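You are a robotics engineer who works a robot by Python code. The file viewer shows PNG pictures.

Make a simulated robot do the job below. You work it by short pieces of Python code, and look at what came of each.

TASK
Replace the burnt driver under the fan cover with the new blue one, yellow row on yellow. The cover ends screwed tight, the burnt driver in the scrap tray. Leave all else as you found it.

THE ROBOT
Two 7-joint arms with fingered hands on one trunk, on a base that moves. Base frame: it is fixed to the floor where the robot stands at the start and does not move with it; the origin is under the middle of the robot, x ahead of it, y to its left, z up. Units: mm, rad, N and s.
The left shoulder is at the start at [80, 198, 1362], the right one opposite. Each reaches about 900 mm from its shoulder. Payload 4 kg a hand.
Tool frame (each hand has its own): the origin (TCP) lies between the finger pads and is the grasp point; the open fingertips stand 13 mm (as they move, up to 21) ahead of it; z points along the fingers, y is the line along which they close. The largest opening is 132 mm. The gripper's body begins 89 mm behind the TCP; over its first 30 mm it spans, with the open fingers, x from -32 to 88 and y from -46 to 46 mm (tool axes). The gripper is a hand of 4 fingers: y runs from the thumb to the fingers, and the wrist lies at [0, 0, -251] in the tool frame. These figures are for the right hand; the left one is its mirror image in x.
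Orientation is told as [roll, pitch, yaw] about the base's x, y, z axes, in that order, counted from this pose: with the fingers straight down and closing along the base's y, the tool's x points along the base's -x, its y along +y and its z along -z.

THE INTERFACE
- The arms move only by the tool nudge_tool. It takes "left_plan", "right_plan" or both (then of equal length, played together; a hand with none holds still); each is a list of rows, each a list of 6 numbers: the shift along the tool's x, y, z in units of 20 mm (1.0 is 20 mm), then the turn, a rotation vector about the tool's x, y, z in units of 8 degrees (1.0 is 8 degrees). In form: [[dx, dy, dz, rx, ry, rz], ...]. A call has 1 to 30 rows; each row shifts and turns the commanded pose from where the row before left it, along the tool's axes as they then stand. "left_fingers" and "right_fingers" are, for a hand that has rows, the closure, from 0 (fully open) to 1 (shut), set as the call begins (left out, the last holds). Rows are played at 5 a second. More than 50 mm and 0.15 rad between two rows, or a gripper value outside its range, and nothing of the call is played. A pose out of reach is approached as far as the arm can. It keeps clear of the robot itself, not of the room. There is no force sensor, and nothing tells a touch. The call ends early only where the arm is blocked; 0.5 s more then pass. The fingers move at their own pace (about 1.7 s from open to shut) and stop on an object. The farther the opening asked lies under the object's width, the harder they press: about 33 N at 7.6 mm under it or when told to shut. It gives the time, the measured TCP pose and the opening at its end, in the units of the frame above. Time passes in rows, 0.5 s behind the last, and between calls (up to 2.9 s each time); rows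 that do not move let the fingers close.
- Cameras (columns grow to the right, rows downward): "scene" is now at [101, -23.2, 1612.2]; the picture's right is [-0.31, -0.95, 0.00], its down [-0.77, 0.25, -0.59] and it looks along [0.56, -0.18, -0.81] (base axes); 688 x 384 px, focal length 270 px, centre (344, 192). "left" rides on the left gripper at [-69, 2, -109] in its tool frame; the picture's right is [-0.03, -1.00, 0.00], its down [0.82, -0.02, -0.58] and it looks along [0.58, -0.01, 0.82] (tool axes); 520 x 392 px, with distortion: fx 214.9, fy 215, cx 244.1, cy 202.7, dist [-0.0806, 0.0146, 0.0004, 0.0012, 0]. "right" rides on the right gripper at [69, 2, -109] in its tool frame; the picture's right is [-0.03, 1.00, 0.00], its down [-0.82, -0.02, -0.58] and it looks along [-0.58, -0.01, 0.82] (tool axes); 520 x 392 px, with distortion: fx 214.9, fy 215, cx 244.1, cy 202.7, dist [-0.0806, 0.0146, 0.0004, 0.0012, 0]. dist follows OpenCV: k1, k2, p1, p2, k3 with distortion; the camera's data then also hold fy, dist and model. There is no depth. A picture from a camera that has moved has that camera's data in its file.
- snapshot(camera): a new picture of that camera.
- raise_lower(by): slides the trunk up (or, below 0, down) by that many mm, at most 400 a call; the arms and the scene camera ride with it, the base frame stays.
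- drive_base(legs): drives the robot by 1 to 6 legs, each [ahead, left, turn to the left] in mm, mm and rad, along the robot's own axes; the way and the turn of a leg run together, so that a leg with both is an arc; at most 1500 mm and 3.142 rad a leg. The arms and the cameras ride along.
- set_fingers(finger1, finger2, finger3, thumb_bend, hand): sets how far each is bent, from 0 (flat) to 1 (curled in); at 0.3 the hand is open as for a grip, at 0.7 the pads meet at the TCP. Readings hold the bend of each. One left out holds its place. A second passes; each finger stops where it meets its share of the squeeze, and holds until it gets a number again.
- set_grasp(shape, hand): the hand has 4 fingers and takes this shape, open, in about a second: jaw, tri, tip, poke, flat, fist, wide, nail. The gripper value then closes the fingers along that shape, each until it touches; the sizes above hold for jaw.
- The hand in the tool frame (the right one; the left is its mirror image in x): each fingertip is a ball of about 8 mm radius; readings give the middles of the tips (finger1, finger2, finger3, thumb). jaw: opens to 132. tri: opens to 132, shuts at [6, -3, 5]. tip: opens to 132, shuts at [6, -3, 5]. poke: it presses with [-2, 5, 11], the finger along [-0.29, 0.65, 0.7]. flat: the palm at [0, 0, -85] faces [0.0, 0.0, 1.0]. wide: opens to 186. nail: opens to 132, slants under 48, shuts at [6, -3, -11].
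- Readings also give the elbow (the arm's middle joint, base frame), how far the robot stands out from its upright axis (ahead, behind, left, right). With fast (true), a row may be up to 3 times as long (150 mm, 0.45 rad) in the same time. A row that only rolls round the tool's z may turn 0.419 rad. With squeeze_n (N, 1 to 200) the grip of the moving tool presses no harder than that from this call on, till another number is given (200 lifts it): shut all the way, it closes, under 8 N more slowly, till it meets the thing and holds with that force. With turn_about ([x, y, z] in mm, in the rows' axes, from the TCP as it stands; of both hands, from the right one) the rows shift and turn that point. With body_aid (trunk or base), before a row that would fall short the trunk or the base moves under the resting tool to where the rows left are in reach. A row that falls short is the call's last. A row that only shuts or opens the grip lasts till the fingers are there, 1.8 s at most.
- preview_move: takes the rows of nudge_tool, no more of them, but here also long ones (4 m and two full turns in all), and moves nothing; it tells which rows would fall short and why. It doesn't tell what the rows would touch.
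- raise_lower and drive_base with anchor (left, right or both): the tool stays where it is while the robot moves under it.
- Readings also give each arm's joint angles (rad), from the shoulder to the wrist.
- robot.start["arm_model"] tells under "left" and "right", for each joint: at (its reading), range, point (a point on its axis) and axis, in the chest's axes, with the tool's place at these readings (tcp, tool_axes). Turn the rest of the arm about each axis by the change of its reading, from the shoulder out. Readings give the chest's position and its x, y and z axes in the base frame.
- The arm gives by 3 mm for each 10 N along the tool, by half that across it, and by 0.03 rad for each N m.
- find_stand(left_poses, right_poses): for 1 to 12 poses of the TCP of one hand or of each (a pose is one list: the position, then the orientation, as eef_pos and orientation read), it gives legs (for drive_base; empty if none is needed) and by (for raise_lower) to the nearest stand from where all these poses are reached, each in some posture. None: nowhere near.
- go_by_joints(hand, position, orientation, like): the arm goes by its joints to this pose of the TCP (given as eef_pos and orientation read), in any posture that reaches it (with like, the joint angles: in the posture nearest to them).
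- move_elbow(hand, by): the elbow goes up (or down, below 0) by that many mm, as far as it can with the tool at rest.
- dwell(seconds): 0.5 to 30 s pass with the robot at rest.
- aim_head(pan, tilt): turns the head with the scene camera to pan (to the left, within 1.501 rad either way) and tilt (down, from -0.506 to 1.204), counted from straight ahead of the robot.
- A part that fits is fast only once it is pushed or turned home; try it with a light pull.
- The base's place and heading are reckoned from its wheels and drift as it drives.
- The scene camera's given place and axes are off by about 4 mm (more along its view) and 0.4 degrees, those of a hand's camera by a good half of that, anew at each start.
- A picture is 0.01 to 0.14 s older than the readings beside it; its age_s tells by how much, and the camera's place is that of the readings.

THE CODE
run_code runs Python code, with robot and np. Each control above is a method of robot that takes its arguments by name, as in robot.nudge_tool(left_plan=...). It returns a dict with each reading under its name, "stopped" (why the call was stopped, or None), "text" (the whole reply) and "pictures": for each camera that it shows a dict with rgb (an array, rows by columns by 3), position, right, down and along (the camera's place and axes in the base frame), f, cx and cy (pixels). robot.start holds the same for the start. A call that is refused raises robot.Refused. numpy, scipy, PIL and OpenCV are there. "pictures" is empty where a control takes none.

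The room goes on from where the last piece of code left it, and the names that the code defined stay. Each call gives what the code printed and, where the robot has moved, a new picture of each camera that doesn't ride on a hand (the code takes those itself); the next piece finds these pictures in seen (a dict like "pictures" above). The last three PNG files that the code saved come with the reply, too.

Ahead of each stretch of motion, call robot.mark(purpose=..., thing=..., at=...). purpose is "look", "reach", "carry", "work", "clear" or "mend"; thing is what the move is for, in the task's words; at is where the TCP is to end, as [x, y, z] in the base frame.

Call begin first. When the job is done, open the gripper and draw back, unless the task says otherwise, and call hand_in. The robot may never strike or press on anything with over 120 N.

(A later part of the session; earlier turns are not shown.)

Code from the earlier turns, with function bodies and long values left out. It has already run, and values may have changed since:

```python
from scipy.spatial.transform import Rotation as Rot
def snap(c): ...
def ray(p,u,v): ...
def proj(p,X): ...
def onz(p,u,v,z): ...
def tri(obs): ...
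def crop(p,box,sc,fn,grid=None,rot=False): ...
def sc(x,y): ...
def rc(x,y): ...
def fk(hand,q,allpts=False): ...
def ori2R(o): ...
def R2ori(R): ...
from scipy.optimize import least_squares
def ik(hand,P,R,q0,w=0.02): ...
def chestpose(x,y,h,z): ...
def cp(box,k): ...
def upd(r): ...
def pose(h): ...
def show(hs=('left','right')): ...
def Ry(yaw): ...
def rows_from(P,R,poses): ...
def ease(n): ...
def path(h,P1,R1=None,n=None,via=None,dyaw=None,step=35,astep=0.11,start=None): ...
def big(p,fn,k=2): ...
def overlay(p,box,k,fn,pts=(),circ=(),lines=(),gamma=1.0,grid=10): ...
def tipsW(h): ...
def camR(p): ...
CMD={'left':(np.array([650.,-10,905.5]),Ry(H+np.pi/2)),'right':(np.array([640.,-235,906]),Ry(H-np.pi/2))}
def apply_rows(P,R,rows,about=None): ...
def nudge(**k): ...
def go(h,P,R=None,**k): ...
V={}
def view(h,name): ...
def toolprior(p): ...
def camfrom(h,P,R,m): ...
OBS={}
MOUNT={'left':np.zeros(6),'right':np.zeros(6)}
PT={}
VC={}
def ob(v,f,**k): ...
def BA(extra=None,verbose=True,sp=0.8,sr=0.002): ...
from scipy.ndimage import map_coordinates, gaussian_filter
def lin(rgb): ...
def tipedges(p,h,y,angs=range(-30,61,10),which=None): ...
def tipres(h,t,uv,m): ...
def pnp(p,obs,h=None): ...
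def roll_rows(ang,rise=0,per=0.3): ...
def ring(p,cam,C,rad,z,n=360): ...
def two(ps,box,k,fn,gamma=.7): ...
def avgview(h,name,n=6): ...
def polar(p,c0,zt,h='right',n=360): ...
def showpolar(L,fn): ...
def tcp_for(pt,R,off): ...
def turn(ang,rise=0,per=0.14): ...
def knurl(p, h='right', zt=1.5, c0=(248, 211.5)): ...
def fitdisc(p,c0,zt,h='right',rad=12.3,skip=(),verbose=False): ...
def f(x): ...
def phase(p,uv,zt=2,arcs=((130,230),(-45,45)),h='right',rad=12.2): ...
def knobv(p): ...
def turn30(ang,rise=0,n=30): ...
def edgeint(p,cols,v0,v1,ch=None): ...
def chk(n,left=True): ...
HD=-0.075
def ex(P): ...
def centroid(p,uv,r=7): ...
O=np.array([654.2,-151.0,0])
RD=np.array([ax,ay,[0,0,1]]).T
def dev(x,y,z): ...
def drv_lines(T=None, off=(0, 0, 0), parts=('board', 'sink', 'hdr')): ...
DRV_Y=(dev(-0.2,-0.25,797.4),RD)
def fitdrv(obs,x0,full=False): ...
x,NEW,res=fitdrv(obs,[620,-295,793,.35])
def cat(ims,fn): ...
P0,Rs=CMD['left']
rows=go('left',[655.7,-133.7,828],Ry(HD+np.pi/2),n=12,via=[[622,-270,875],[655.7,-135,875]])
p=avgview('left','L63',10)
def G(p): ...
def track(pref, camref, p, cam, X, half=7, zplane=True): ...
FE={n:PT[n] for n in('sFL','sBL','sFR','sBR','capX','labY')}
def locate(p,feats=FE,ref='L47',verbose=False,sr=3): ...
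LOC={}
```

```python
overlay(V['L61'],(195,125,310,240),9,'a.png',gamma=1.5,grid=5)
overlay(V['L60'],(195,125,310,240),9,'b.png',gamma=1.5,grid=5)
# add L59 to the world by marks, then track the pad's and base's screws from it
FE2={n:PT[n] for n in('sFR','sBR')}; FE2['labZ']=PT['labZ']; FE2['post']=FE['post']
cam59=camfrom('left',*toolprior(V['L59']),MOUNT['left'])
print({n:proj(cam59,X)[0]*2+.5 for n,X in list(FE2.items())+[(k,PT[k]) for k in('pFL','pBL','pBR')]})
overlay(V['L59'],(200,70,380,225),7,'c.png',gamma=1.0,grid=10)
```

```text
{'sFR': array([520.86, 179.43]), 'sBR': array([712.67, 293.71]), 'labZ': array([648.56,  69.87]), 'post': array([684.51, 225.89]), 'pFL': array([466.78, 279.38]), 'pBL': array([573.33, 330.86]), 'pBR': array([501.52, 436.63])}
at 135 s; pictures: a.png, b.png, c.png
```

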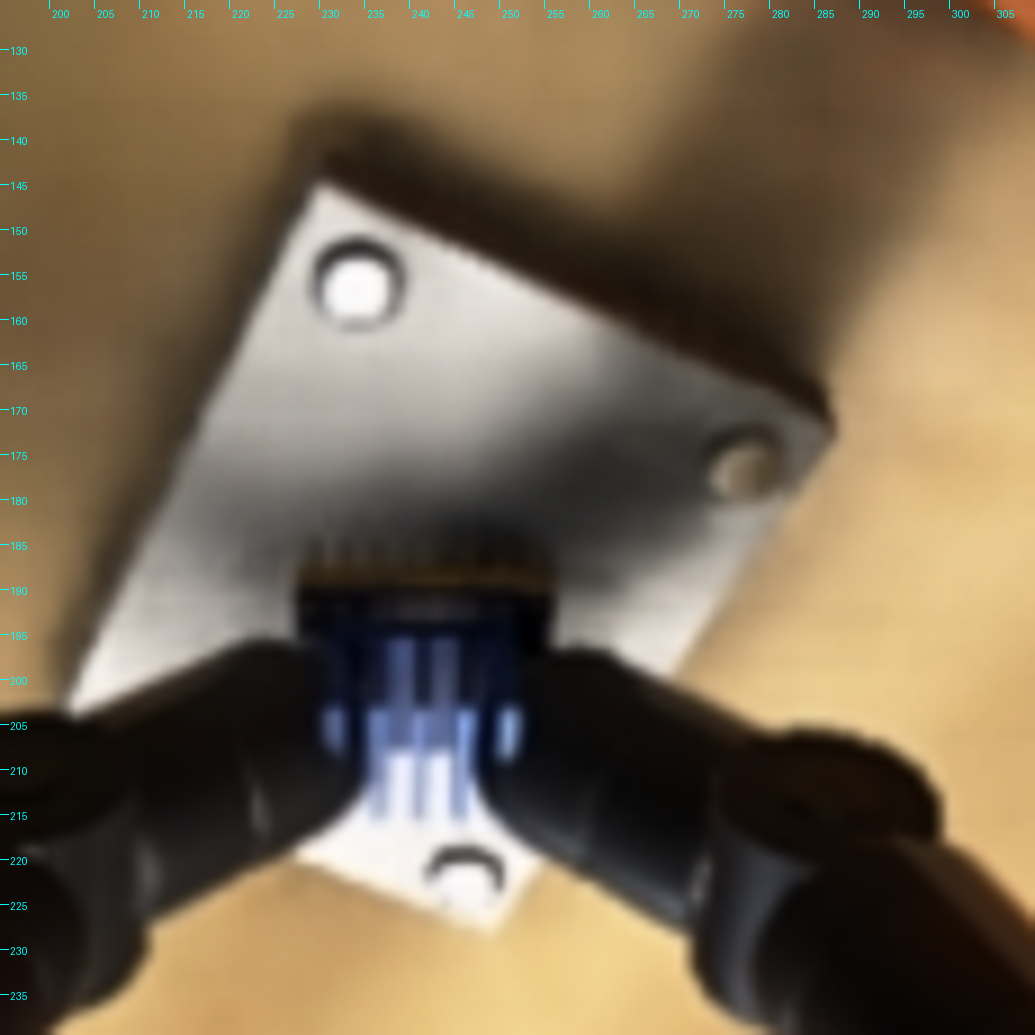

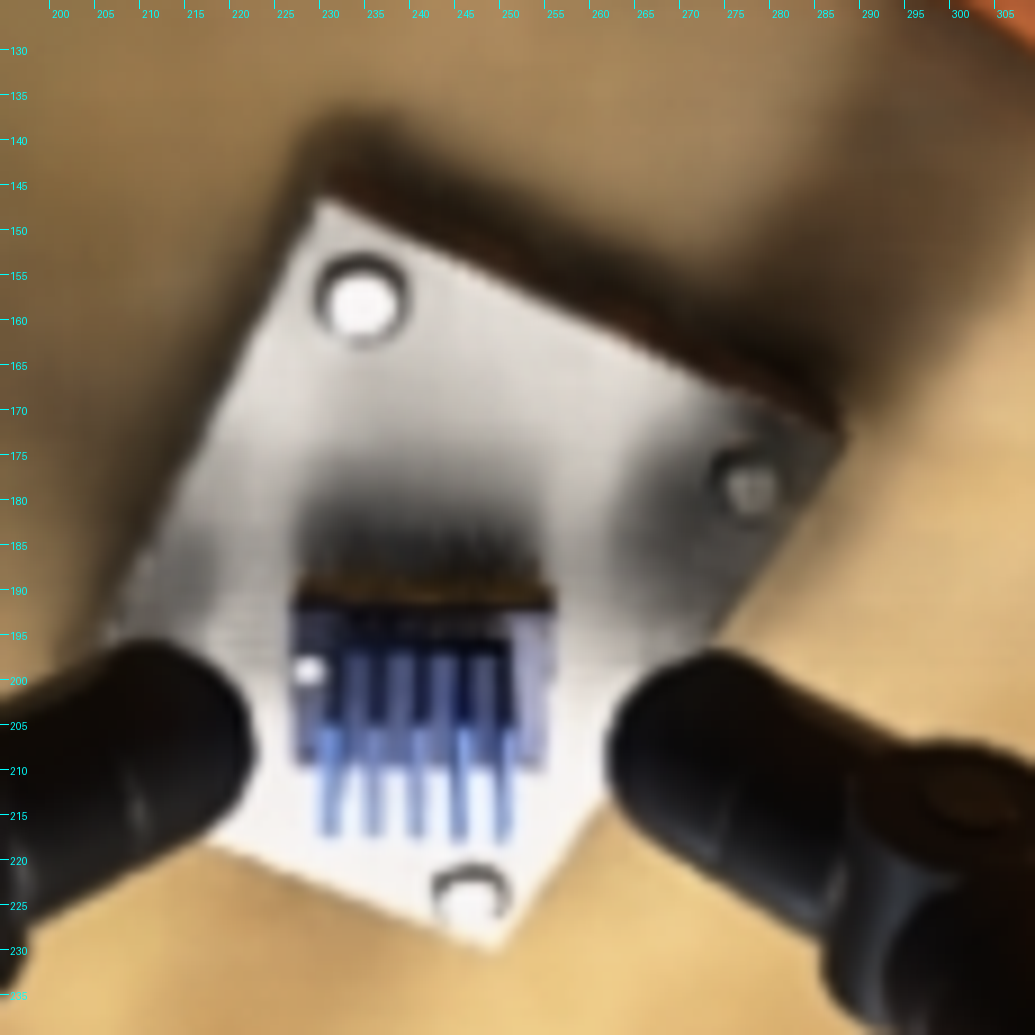

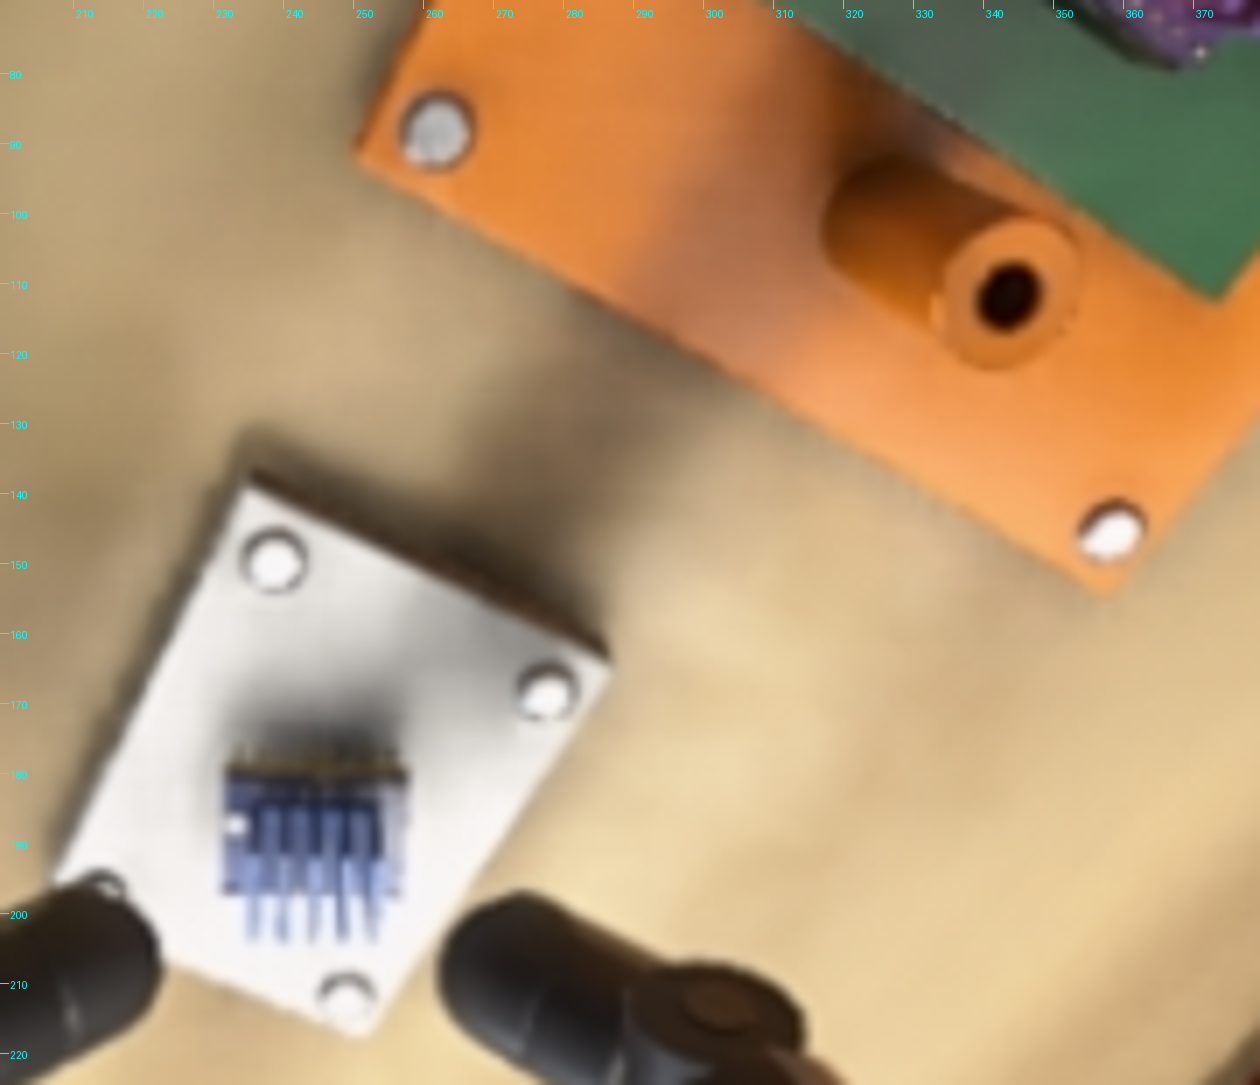

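```python
a=cp((195,125),9);c=cp((200,70),7)
P,R,e=pnp(V['L59'],[('sFR',c(437,131)),('sBR',c(1111,533)),(FE['post'],c(1008,296)),('pFL',c(247,483)),('pBL',c(612,665)),('pBR',c(362,1038))]); print('L59',P,R2ori(R)*1000,e)
VC['L59']=dict(camfrom('left',P,R,MOUNT['left']),rgb=V['L59']['rgb'])
FP={'sFR':PT['sFR'],'sBR':PT['sBR'],'post':FE['post'],'q1':onz(VC['L59'],*c(273,563),784.5),'q2':onz(VC['L59'],*c(346,995),784.5),'q3':PT['pFL'],'q4':PT['pBR']}
for v in('L60','L61'):
    LOC[v]=locate(V[v],FP,'L59',verbose=True); print(v,LOC[v][0],R2ori(LOC[v][1])*1000)
# same marks on both drivers: middle fin's top ends, board's near edge ends
def marks(v,k,box,pts):
    f_=cp(box,k); return [f_(*q) for q in pts]
MK=[(-0.,5.5,12.3),(0,-5.5,12.3),(-10.16,7.6,0),(10.16,7.6,0)]
def fitfix(cam,uvs,z,R,x0):
    f=lambda x:(proj(cam,np.array([x[0],x[1],z])+np.array(MK)@R.T)-np.array(uvs)).ravel()
    r=least_squares(f,x0[:2]); return np.array([*r.x,z]),r.fun
m48=marks('L48',16,(200,175),[(677,484),(670,697),(450,281),(925,287)])
old,e=fitfix(camfrom('left',*LOC['L48'],MOUNT['left']),m48,797.4,RD,DRV_Y[0]);print('old seat',old,RD.T@(old-O),e)
m61=marks('L61',12,(212,170),[(357,402),(354,553),(190,250),(537,254)])
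new,e=fitfix(camfrom('left',*LOC['L61'],MOUNT['left']),m61,793.4,NEW[1],NEW[0]);print('new on pad',new,e)
P,R=LOC['L61'];inh=R.T@(new-P);Rin=R.T@NEW[1];print('in hand',inh,Rot.from_matrix(Rin@(LOC['L48'][1].T@RD).T).as_rotvec()*1000)
m63=marks('L63',12,(212,160),[(352,520),(348,684),(186,366),(526,371)])
cT=camfrom('left',np.zeros(3),np.eye(3),MOUNT['left'])
inh63,e=fitfix(cT,m63,inh[2],Rin,inh);print('in hand now',inh63,e)
P,R=LOC['L63']; now=P+R@inh63; print('now',now,'offset to seat (dev axes)',RD.T@(old-now), 'yaw err',Rot.from_matrix(RD@(R@Rin).T).as_rotvec()*1000)
m55=marks('L55',12,(212,160),[(1083-720,518),(1080-720,673),(917-720,366),(1254-720,371)])
P,R=LOC['L55'];cam=camfrom('left',P,R,MOUNT['left'])
for z in(802.5,803.3,804): print('old at L55',z,RD.T@(fitfix(cam,m55,z,RD,old)[0]-O),R.T@(fitfix(cam,m55,z,RD,old)[0]-P))
```

```text
L59 [ 614.83 -278.69  826.23] [   1.57    1.19 1940.98] 0.7172429374504645
{'sFR': 0.15, 'sBR': 0.12, 'post': 0.07, 'q1': 0.02, 'q2': 0.05, 'q3': 0.29, 'q4': 0.07}
L60 [ 617.49 -278.92  808.16] [   3.     -0.35 1940.09]
{'sFR': 0.39, 'sBR': 0.16, 'post': 0.06, 'q1': 0.15, 'q2': 0.17, 'q3': 0.06, 'q4': 0.11}
L61 [ 617.8  -279.14  810.23] [   0.05    1.63 1941.31]
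old seat [ 653.95 -151.4   797.4 ] [ -0.22  -0.42 797.4 ] [ 0.22  0.12  0.35 -0.33  0.18 -0.02 -0.78  0.16]
new on pad [ 624.07 -295.52  793.4 ] [ 0.19 -0.1   0.12  0.23 -0.06 -0.21 -0.27  0.09]
in hand [17.51  0.08 16.86] [ 0.55 -2.74  2.36]
in hand now [17.55  0.46 16.86] [ 0.05  0.1   0.08 -0.65 -0.25  0.16  0.12  0.37]
now [ 653.89 -151.03  810.48] offset to seat (dev axes) [  0.08  -0.37 -13.08] yaw err [ 2.64  1.07 -3.55]
old at L55 802.5 [  0.02  -0.83 802.5 ] [18.65 -0.16 18.81]
old at L55 803.3 [  0.01  -0.29 803.3 ] [18.1  -0.16 18.01]
old at L55 804 [  0.01   0.19 804.  ] [17.63 -0.15 17.31]
at 135 s; pictures: none, as the robot has not moved
```

```python
SEAT=old
def status(v,marks_=None):
    P,R=locate(V[v]); LOC[v]=(P,R)
    now=P+R@inh63; print(v,'tcp',P,'cmd',V[v]['cmd'][0],'driver->seat (dev)',RD.T@(SEAT-now),'rot',Rot.from_matrix(RD@(R@Rin).T).as_rotvec()*1000)
    return RD.T@(SEAT-now)
del FE['sinkX']
Pc,Rc=CMD['left']
nudge(left_plan=go('left',Pc+RD@np.array([0.08,-0.3,-5.8]),Ry(HD+np.pi/2-0.003),n=3))
p=avgview('left','L64',10); status('L64')
cat([overlay(V[v],(218,168,266,222),15,None,gamma=.55,grid=5) for v in('L64','L55')],'a.png')
```

```text
left cmd [ 655.76 -134.01  822.2 ] yaw 1.493 read-cmd [-0.46  0.01  0.7 ] mrad [-1.07 -0.92  5.2 ] w 180.1
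L64 tcp [ 654.7  -134.    822.33] cmd [ 655.76 -134.01  822.2 ] driver->seat (dev) [ 0.93  0.19 -8.13] rot [ 1.8   1.55 -3.42]
at 136 s; pictures: scene, a.png
```

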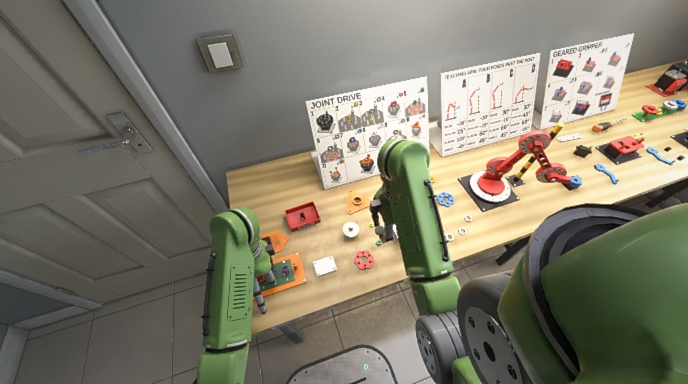

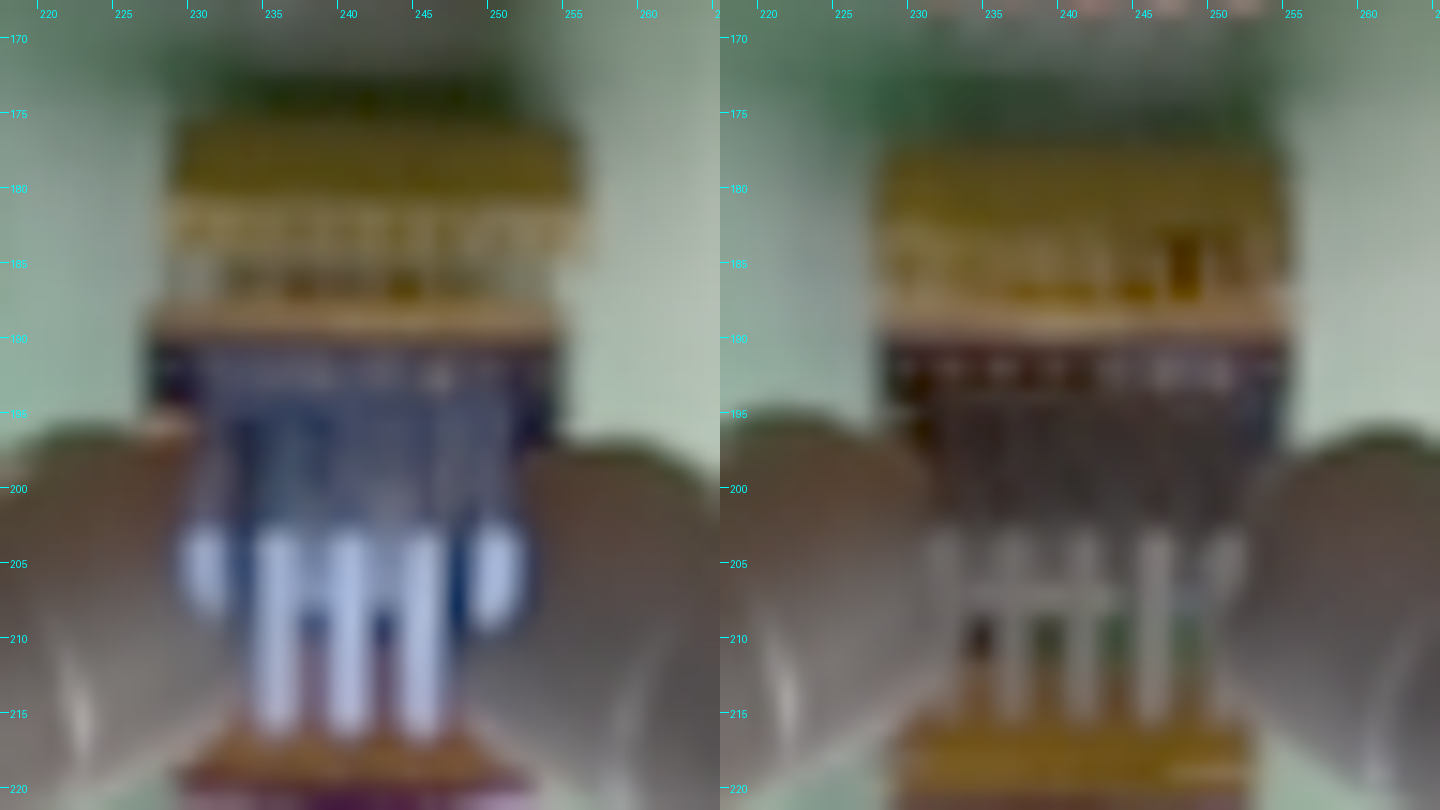

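```python
Pc,Rc=CMD['left']
nudge(left_plan=go('left',Pc+RD@np.array([0.85,0.12,-1.0]),n=1))
p=avgview('left','L65',10); status('L65')
cat([overlay(V[v],(218,168,266,222),15,None,gamma=.55,grid=5) for v in('L65','L55')],'a.png')
```

```text
left cmd [ 656.61 -133.95  821.2 ] yaw 1.493 read-cmd [-0.51  0.05  1.7 ] mrad [-1.07 -0.92  5.2 ] w 180.1
L65 tcp [ 655.79 -133.43  820.68] cmd [ 656.61 -133.95  821.2 ] driver->seat (dev) [-0.13 -0.46 -6.47] rot [ 1.41  2.7  -3.43]
at 137 s; pictures: scene, a.png
```

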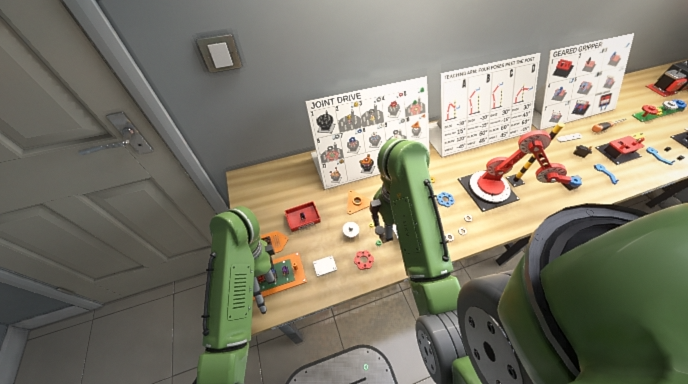

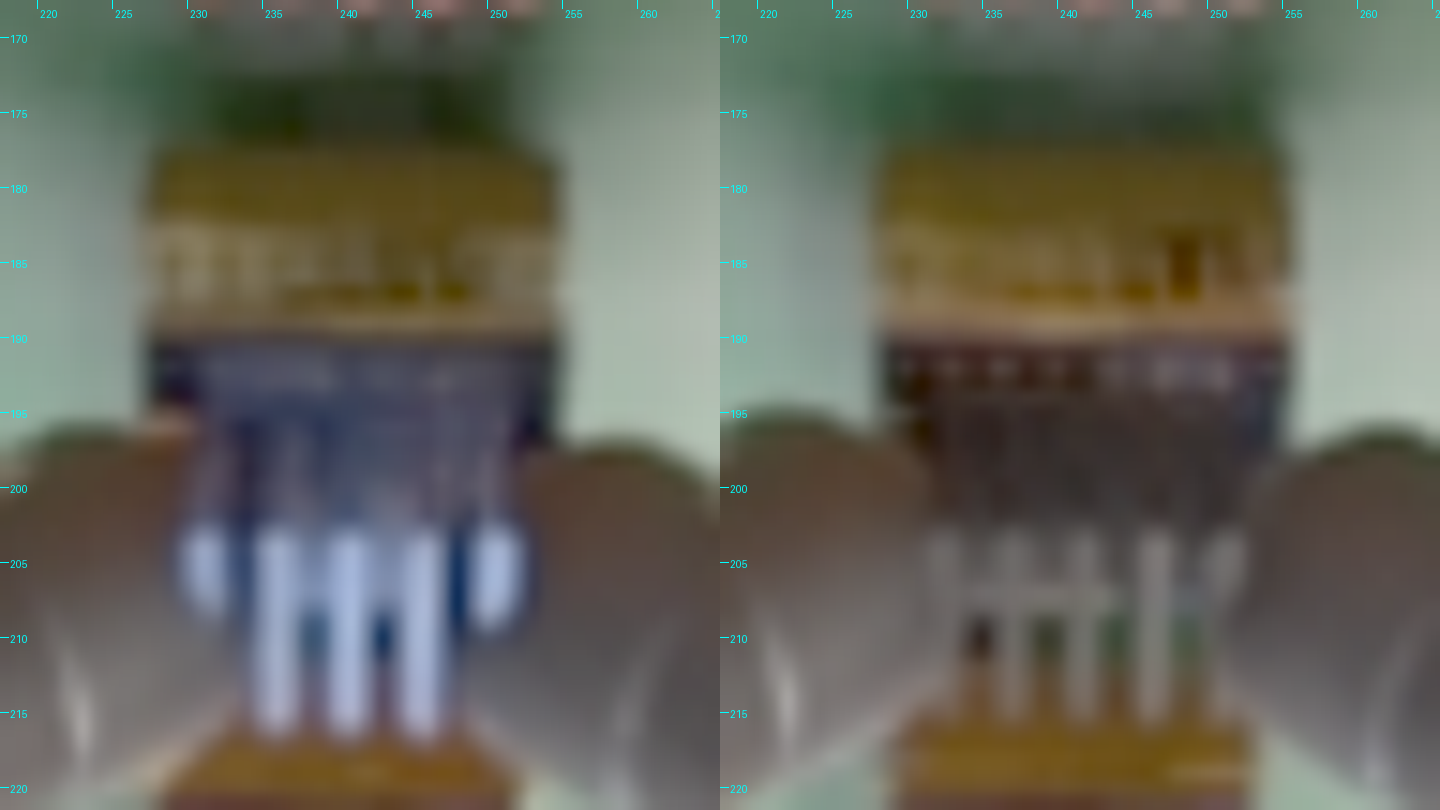

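```python
robot.mark(purpose='work',thing='new blue driver',at=[656.5,-134.1,810])
Pc,Rc=CMD['left']
nudge(left_plan=go('left',Pc+RD@np.array([-0.05,-0.15,-3.5]),n=3))
p=avgview('left','L66',10); status('L66'); show(['left'])
cat([overlay(V[v],(218,168,266,222),15,None,gamma=.55,grid=5) for v in('L66','L49')],'a.png')
```

```text
left cmd [ 656.55 -134.1   817.7 ] yaw 1.493 read-cmd [0.25 0.3  1.7 ] mrad [-3.07 -0.77  5.21] w 180.1
L66 tcp [ 656.46 -133.76  818.56] cmd [ 656.55 -134.1   817.7 ] driver->seat (dev) [-0.83 -0.17 -4.37] rot [ 2.22  2.78 -3.53]
left [656.8, -133.8, 819.4] [-0.001, 0.003, 1.498] w 180.1 q [-0.274, -0.353, 0.801, 1.459, 2.197, 2.45, -0.658] 
   tips [[-18.2, 96.4, -7.6], [18.4, 13.4, 5.1], [17.9, -11.3, 4.8], [-18.4, -99.0, -9.4]] bend [0.08, 0.67, 0.68, 0.27]
stopped None t 137.5 chest [234.1, -199.2, 1297.8]
at 138 s; pictures: scene, a.png
```

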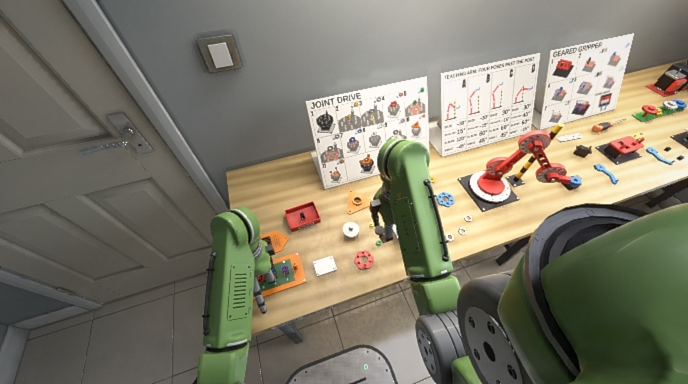

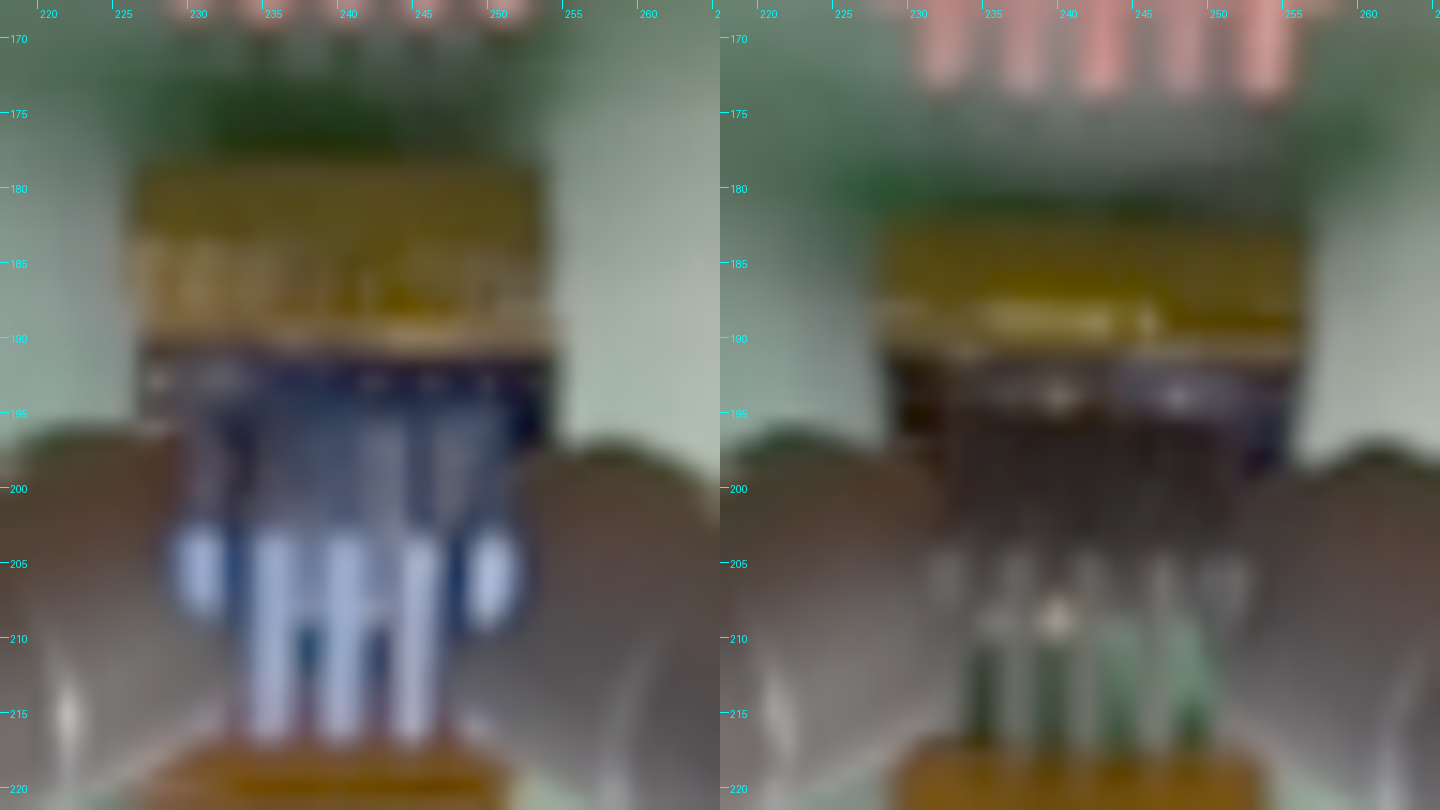

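```python
def seatgap(v,vedge):
    # height of the board above its seat, from the row of its near edge
    P,R=LOC[v]; cam=camfrom('left',P,R,MOUNT['left'])
    f=lambda z:proj(cam,SEAT+RD@np.array([0,7.6,z[0]]))[0,1]-vedge
    return least_squares(f,[0.]).x[0]
def seatview(v,k=15,box=(218,168,266,222),dz=0):
    cam=dict(camfrom('left',*LOC[v],MOUNT['left']),rgb=V[v]['rgb'])
    return overlay(cam,box,k,None,gamma=.55,grid=5,lines=drv_lines((SEAT+[0,0,dz],RD),parts=('board','sink')))
print(seatgap('L48',192.3),seatgap('L65',190.2),seatgap('L66',191))
Pc,Rc=CMD['left']
nudge(left_plan=go('left',Pc+RD@np.array([-0.5,0,-4.0]),n=3))
p=avgview('left','L67',10); status('L67'); show(['left'])
cat([overlay(V['L67'],(218,168,266,222),15,None,gamma=.55,grid=5),seatview('L67')],'a.png')
```

```text
-0.024027084779965416 5.366049501033982 4.8255325913675495
left cmd [ 656.05 -134.06  813.7 ] yaw 1.493 read-cmd [-0.25 -0.34  3.2 ] mrad [-6.36 -4.53  5.22] w 180.1
L67 tcp [ 655.52 -134.09  816.75] cmd [ 656.05 -134.06  813.7 ] driver->seat (dev) [ 0.06  0.31 -2.64] rot [ 7.11  3.62 -3.91]
left [655.8, -134.4, 816.9] [-0.005, 0.006, 1.498] w 180.1 q [-0.274, -0.351, 0.791, 1.466, 2.21, 2.438, -0.649] 
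   tips [[-18.2, 96.4, -7.6], [18.8, 12.7, 6.4], [17.9, -11.3, 4.8], [-18.4, -99.0, -9.4]] bend [0.08, 0.67, 0.68, 0.27]
stopped None t 138.6 chest [233.5, -201.7, 1298.0]
at 139 s; pictures: scene, a.png
```

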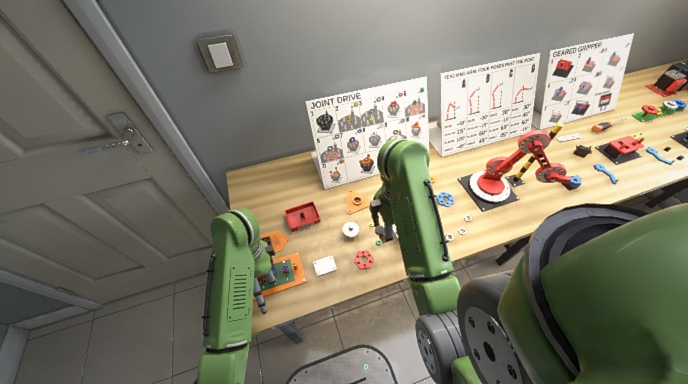

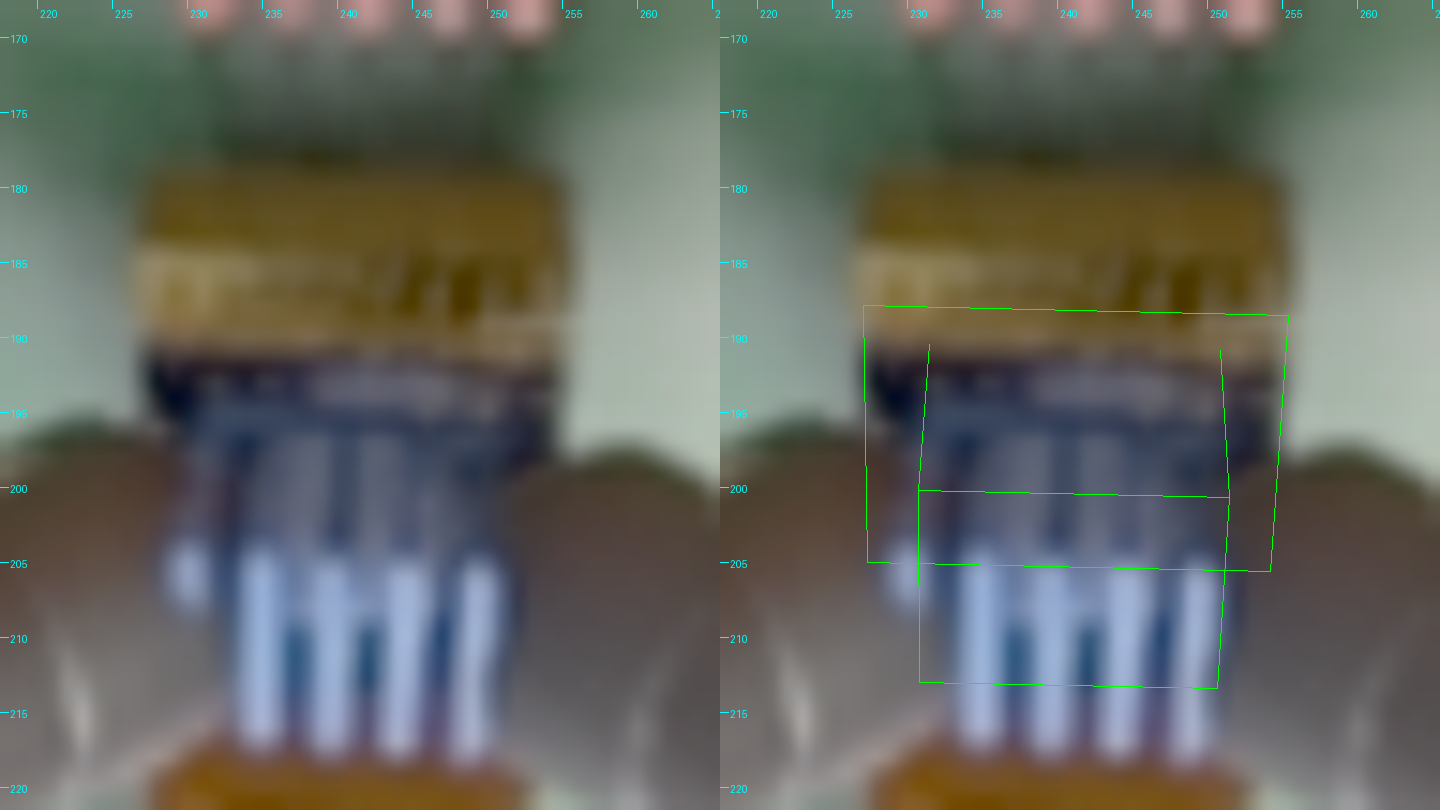

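```python
Pc,Rc=CMD['left']
nudge(left_plan=go('left',Pc+RD@np.array([0.6,0.2,-3.0]),n=2))
p=avgview('left','L68',10); status('L68'); show(['left'])
cat([overlay(V['L68'],(218,168,266,222),15,None,gamma=.55,grid=5),seatview('L68')],'a.png')
```

```text
left cmd [ 656.67 -133.9   810.7 ] yaw 1.493 read-cmd [-1.87 -0.4   5.8 ] mrad [-10.51  -6.22   3.24] w 180.1
L68 tcp [ 654.84 -133.99  816.5 ] cmd [ 656.67 -133.9   810.7 ] driver->seat (dev) [ 0.78  0.31 -2.44] rot [10.09  3.83 -1.22]
left [654.8, -134.3, 816.5] [-0.007, 0.01, 1.496] w 180.1 q [-0.272, -0.349, 0.787, 1.466, 2.215, 2.435, -0.649] 
   tips [[-18.2, 96.4, -7.6], [18.8, 12.7, 6.4], [18.8, -12.7, 4.7], [-18.4, -99.0, -9.4]] bend [0.08, 0.68, 0.68, 0.27]
stopped None t 139.2 chest [232.9, -200.7, 1297.3]
at 139 s; pictures: scene, a.png
```

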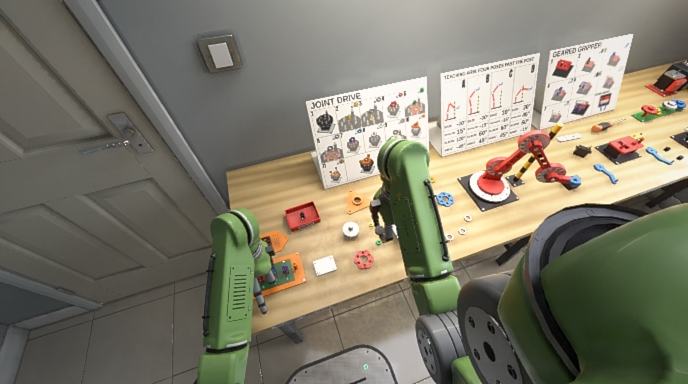

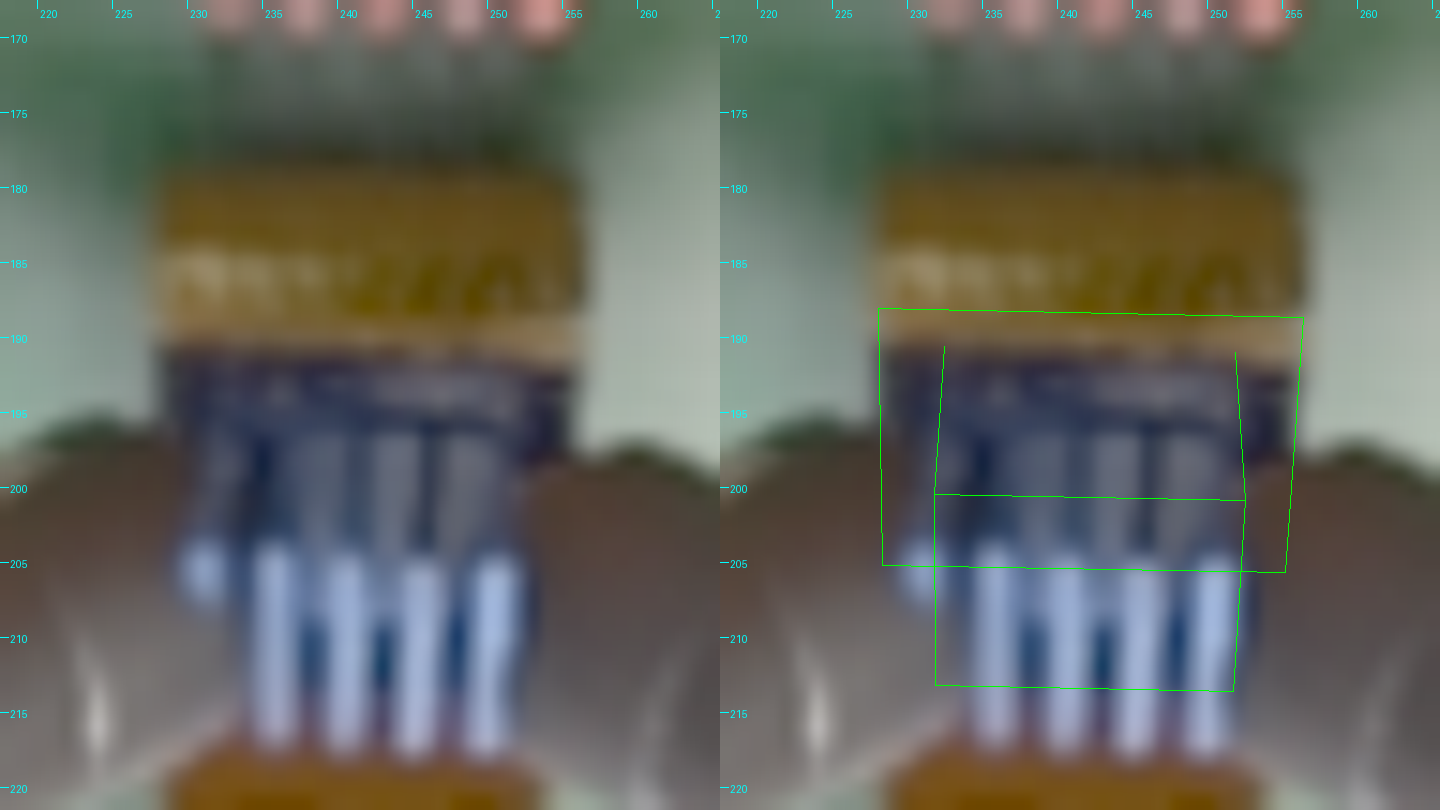

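```python
robot.mark(purpose='mend',thing='new blue driver',at=[655.8,-134,819])
nudge(left_plan=go('left',[655.7,-134.0,818.8],n=3))
p=avgview('left','L69',10); status('L69'); show(['left'])
cat([overlay(V['L69'],(218,168,266,222),15,None,gamma=.55,grid=5),seatview('L69',dz=5)],'a.png')
```

```text
left cmd [ 655.7 -134.   818.8] yaw 1.493 read-cmd [ 0.5  0.9 -0.1] mrad [-2.07 -0.85  4.2 ] w 180.1
L69 tcp [ 655.48 -134.02  818.33] cmd [ 655.7 -134.   818.8] driver->seat (dev) [ 0.14  0.15 -4.12] rot [ 1.24  2.08 -3.55]
left [656.2, -133.1, 818.7] [-0.001, 0.002, 1.497] w 180.1 q [-0.278, -0.356, 0.803, 1.464, 2.194, 2.452, -0.658] 
   tips [[-18.2, 96.4, -7.6], [18.1, 13.2, 4.8], [18.2, -9.9, 5.5], [-18.4, -99.0, -9.4]] bend [0.08, 0.67, 0.69, 0.27]
stopped None t 140.3 chest [235.7, -201.0, 1296.3]
at 140 s; pictures: scene, a.png
```

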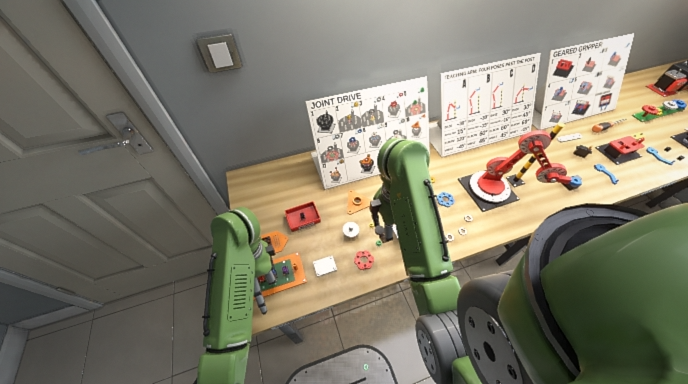

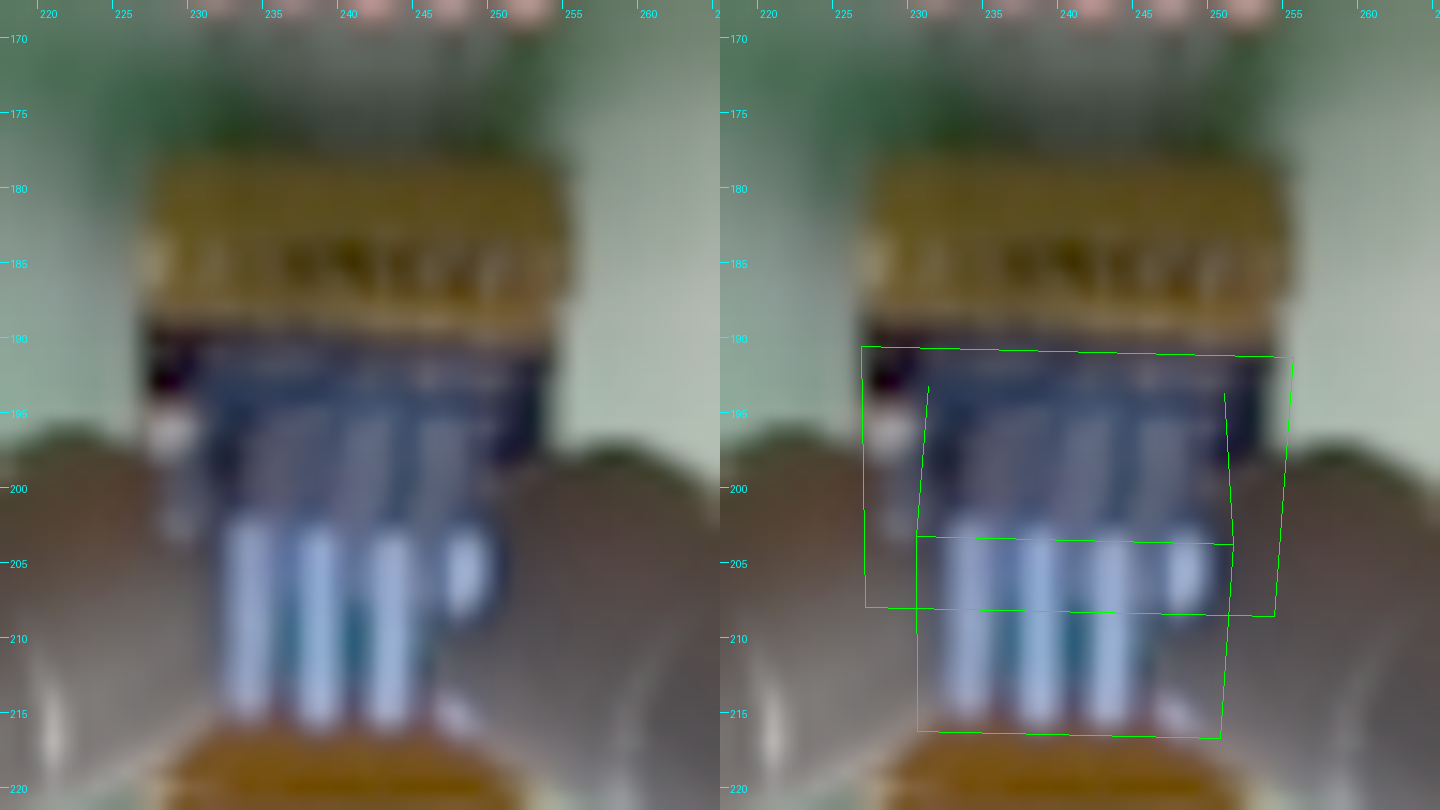

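```python
robot.mark(purpose='work',thing='new blue driver',at=[657,-134,811])
P0,Rs=CMD['left']
way=[np.array([657.2,-134.1,818.0]),np.array([658.2,-134.1,815.5]),np.array([659.0,-134.1,813.0]),np.array([659.4,-134.1,811.5])]
nudge(left_plan=rows_from(P0,Rs,[(w,Rs) for w in way]))
p=avgview('left','L70',10); status('L70'); show(['left'])
cat([overlay(V['L70'],(218,168,266,222),15,None,gamma=.55,grid=5),seatview('L70',dz=0)],'a.png')
```

```text
left cmd [ 659.4 -134.1  811.5] yaw 1.493 read-cmd [-1.1  0.2  3.1] mrad [-10.89   1.84   2.2 ] w 180.0
L70 tcp [ 657.54 -134.57  813.94] cmd [ 659.4 -134.1  811.5] driver->seat (dev) [-1.92  0.59  0.22] rot [ 4.15  0.74 -2.63]
left [658.3, -133.9, 814.6] [0.001, 0.011, 1.495] w 180.0 q [-0.272, -0.337, 0.782, 1.452, 2.215, 2.433, -0.649] 
   tips [[-18.2, 96.4, -7.6], [17.4, 15.4, 4.4], [17.3, -12.8, 5.6], [-18.4, -99.0, -9.4]] bend [0.08, 0.66, 0.67, 0.27]
stopped None t 141.6 chest [232.7, -199.5, 1297.3]
at 142 s; pictures: scene, a.png
```

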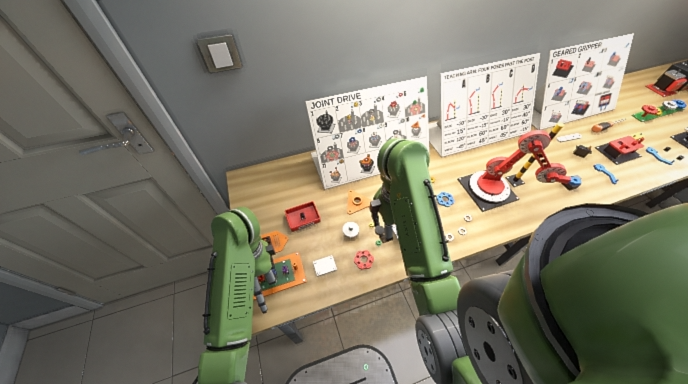

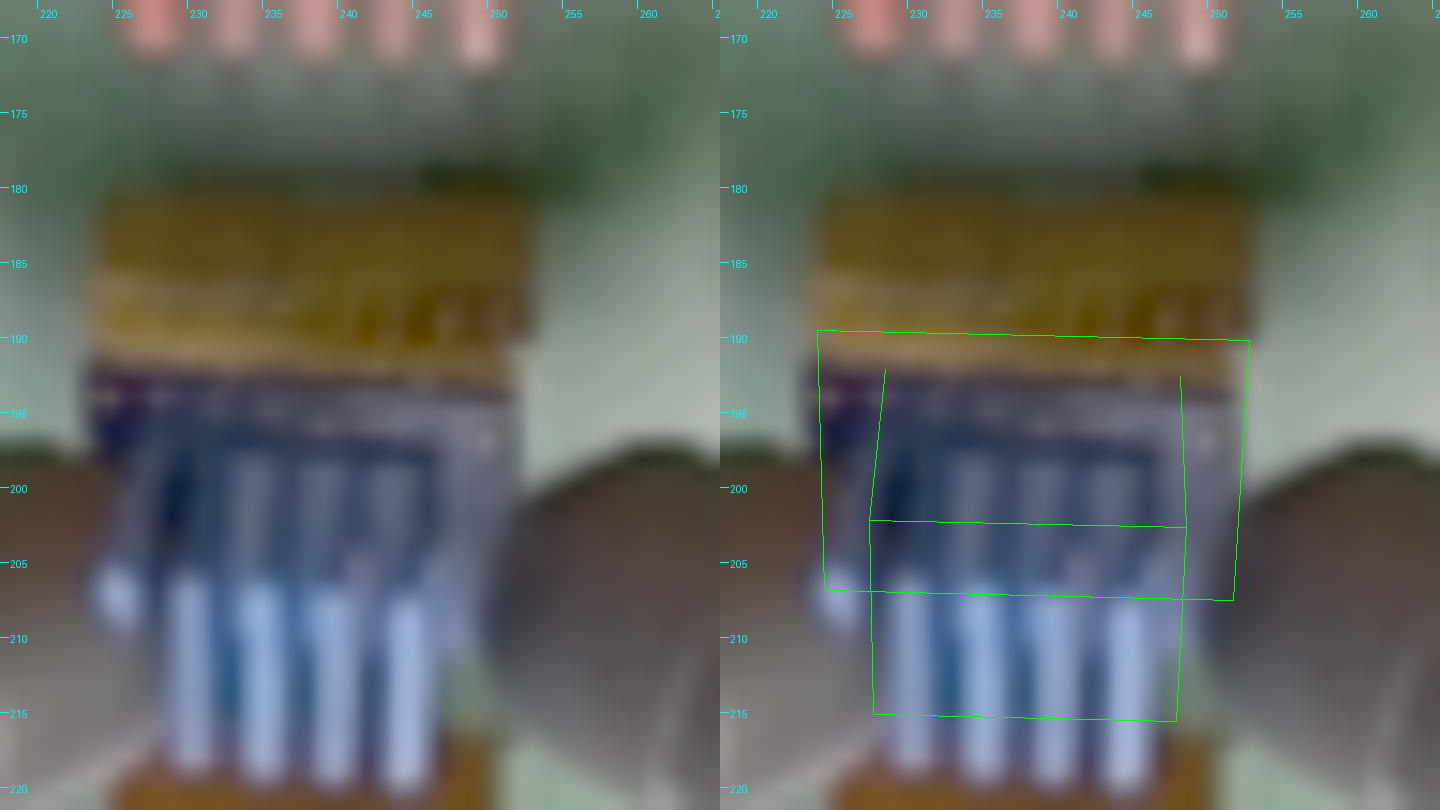

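```python
robot.mark(purpose='mend',thing='new blue driver',at=[656,-134,829])
nudge(left_plan=go('left',[657.0,-134.1,817.0],n=2))
p=avgview('left','L71',6); status('L71'); show(['left'])
upd(robot.set_fingers(finger2=0.63,finger3=0.63,hand='left'))
p=avgview('left','L72',10); status('L72'); show(['left'])
cat([seatview('L71',dz=4),seatview('L72',dz=4)],'a.png')
cat([overlay(V[v],(218,168,266,222),15,None,gamma=.55,grid=5) for v in('L71','L72')],'b.png')
```

```text
left cmd [ 657.  -134.1  817. ] yaw 1.493 read-cmd [-1.  -0.3  1.1] mrad [-3.91  1.31 -0.8 ] w 180.1
L71 tcp [ 655.02 -134.34  818.02] cmd [ 657.  -134.1  817. ] driver->seat (dev) [ 0.7   0.57 -3.89] rot [5.6  0.21 2.39]
left [656.0, -134.4, 818.1] [0.001, 0.004, 1.492] w 180.1 q [-0.274, -0.353, 0.801, 1.459, 2.199, 2.452, -0.665] 
   tips [[-18.2, 96.4, -7.6], [18.9, 11.9, 8.2], [18.6, -12.0, 5.5], [-18.4, -99.0, -9.4]] bend [0.08, 0.66, 0.67, 0.27]
stopped None t 142.3 chest [235.1, -200.7, 1296.5]
L72 tcp [ 655.92 -134.19  817.43] cmd [ 657.  -134.1  817. ] driver->seat (dev) [-0.24  0.27 -3.2 ] rot [0.55 2.34 0.62]
left [656.1, -134.4, 818.3] [0.0, 0.003, 1.493] w 179.2 q [-0.278, -0.351, 0.798, 1.459, 2.197, 2.449, -0.66] 
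   tips [[-18.2, 96.4, -7.6], [18.3, 18.9, 5.9], [18.4, -20.3, 4.8], [-17.4, -97.6, -8.5]] bend [0.08, 0.63, 0.63, 0.23]
stopped None t 143.3 chest [235.2, -199.8, 1298.0]
at 143 s; pictures: scene, a.png, b.png
```

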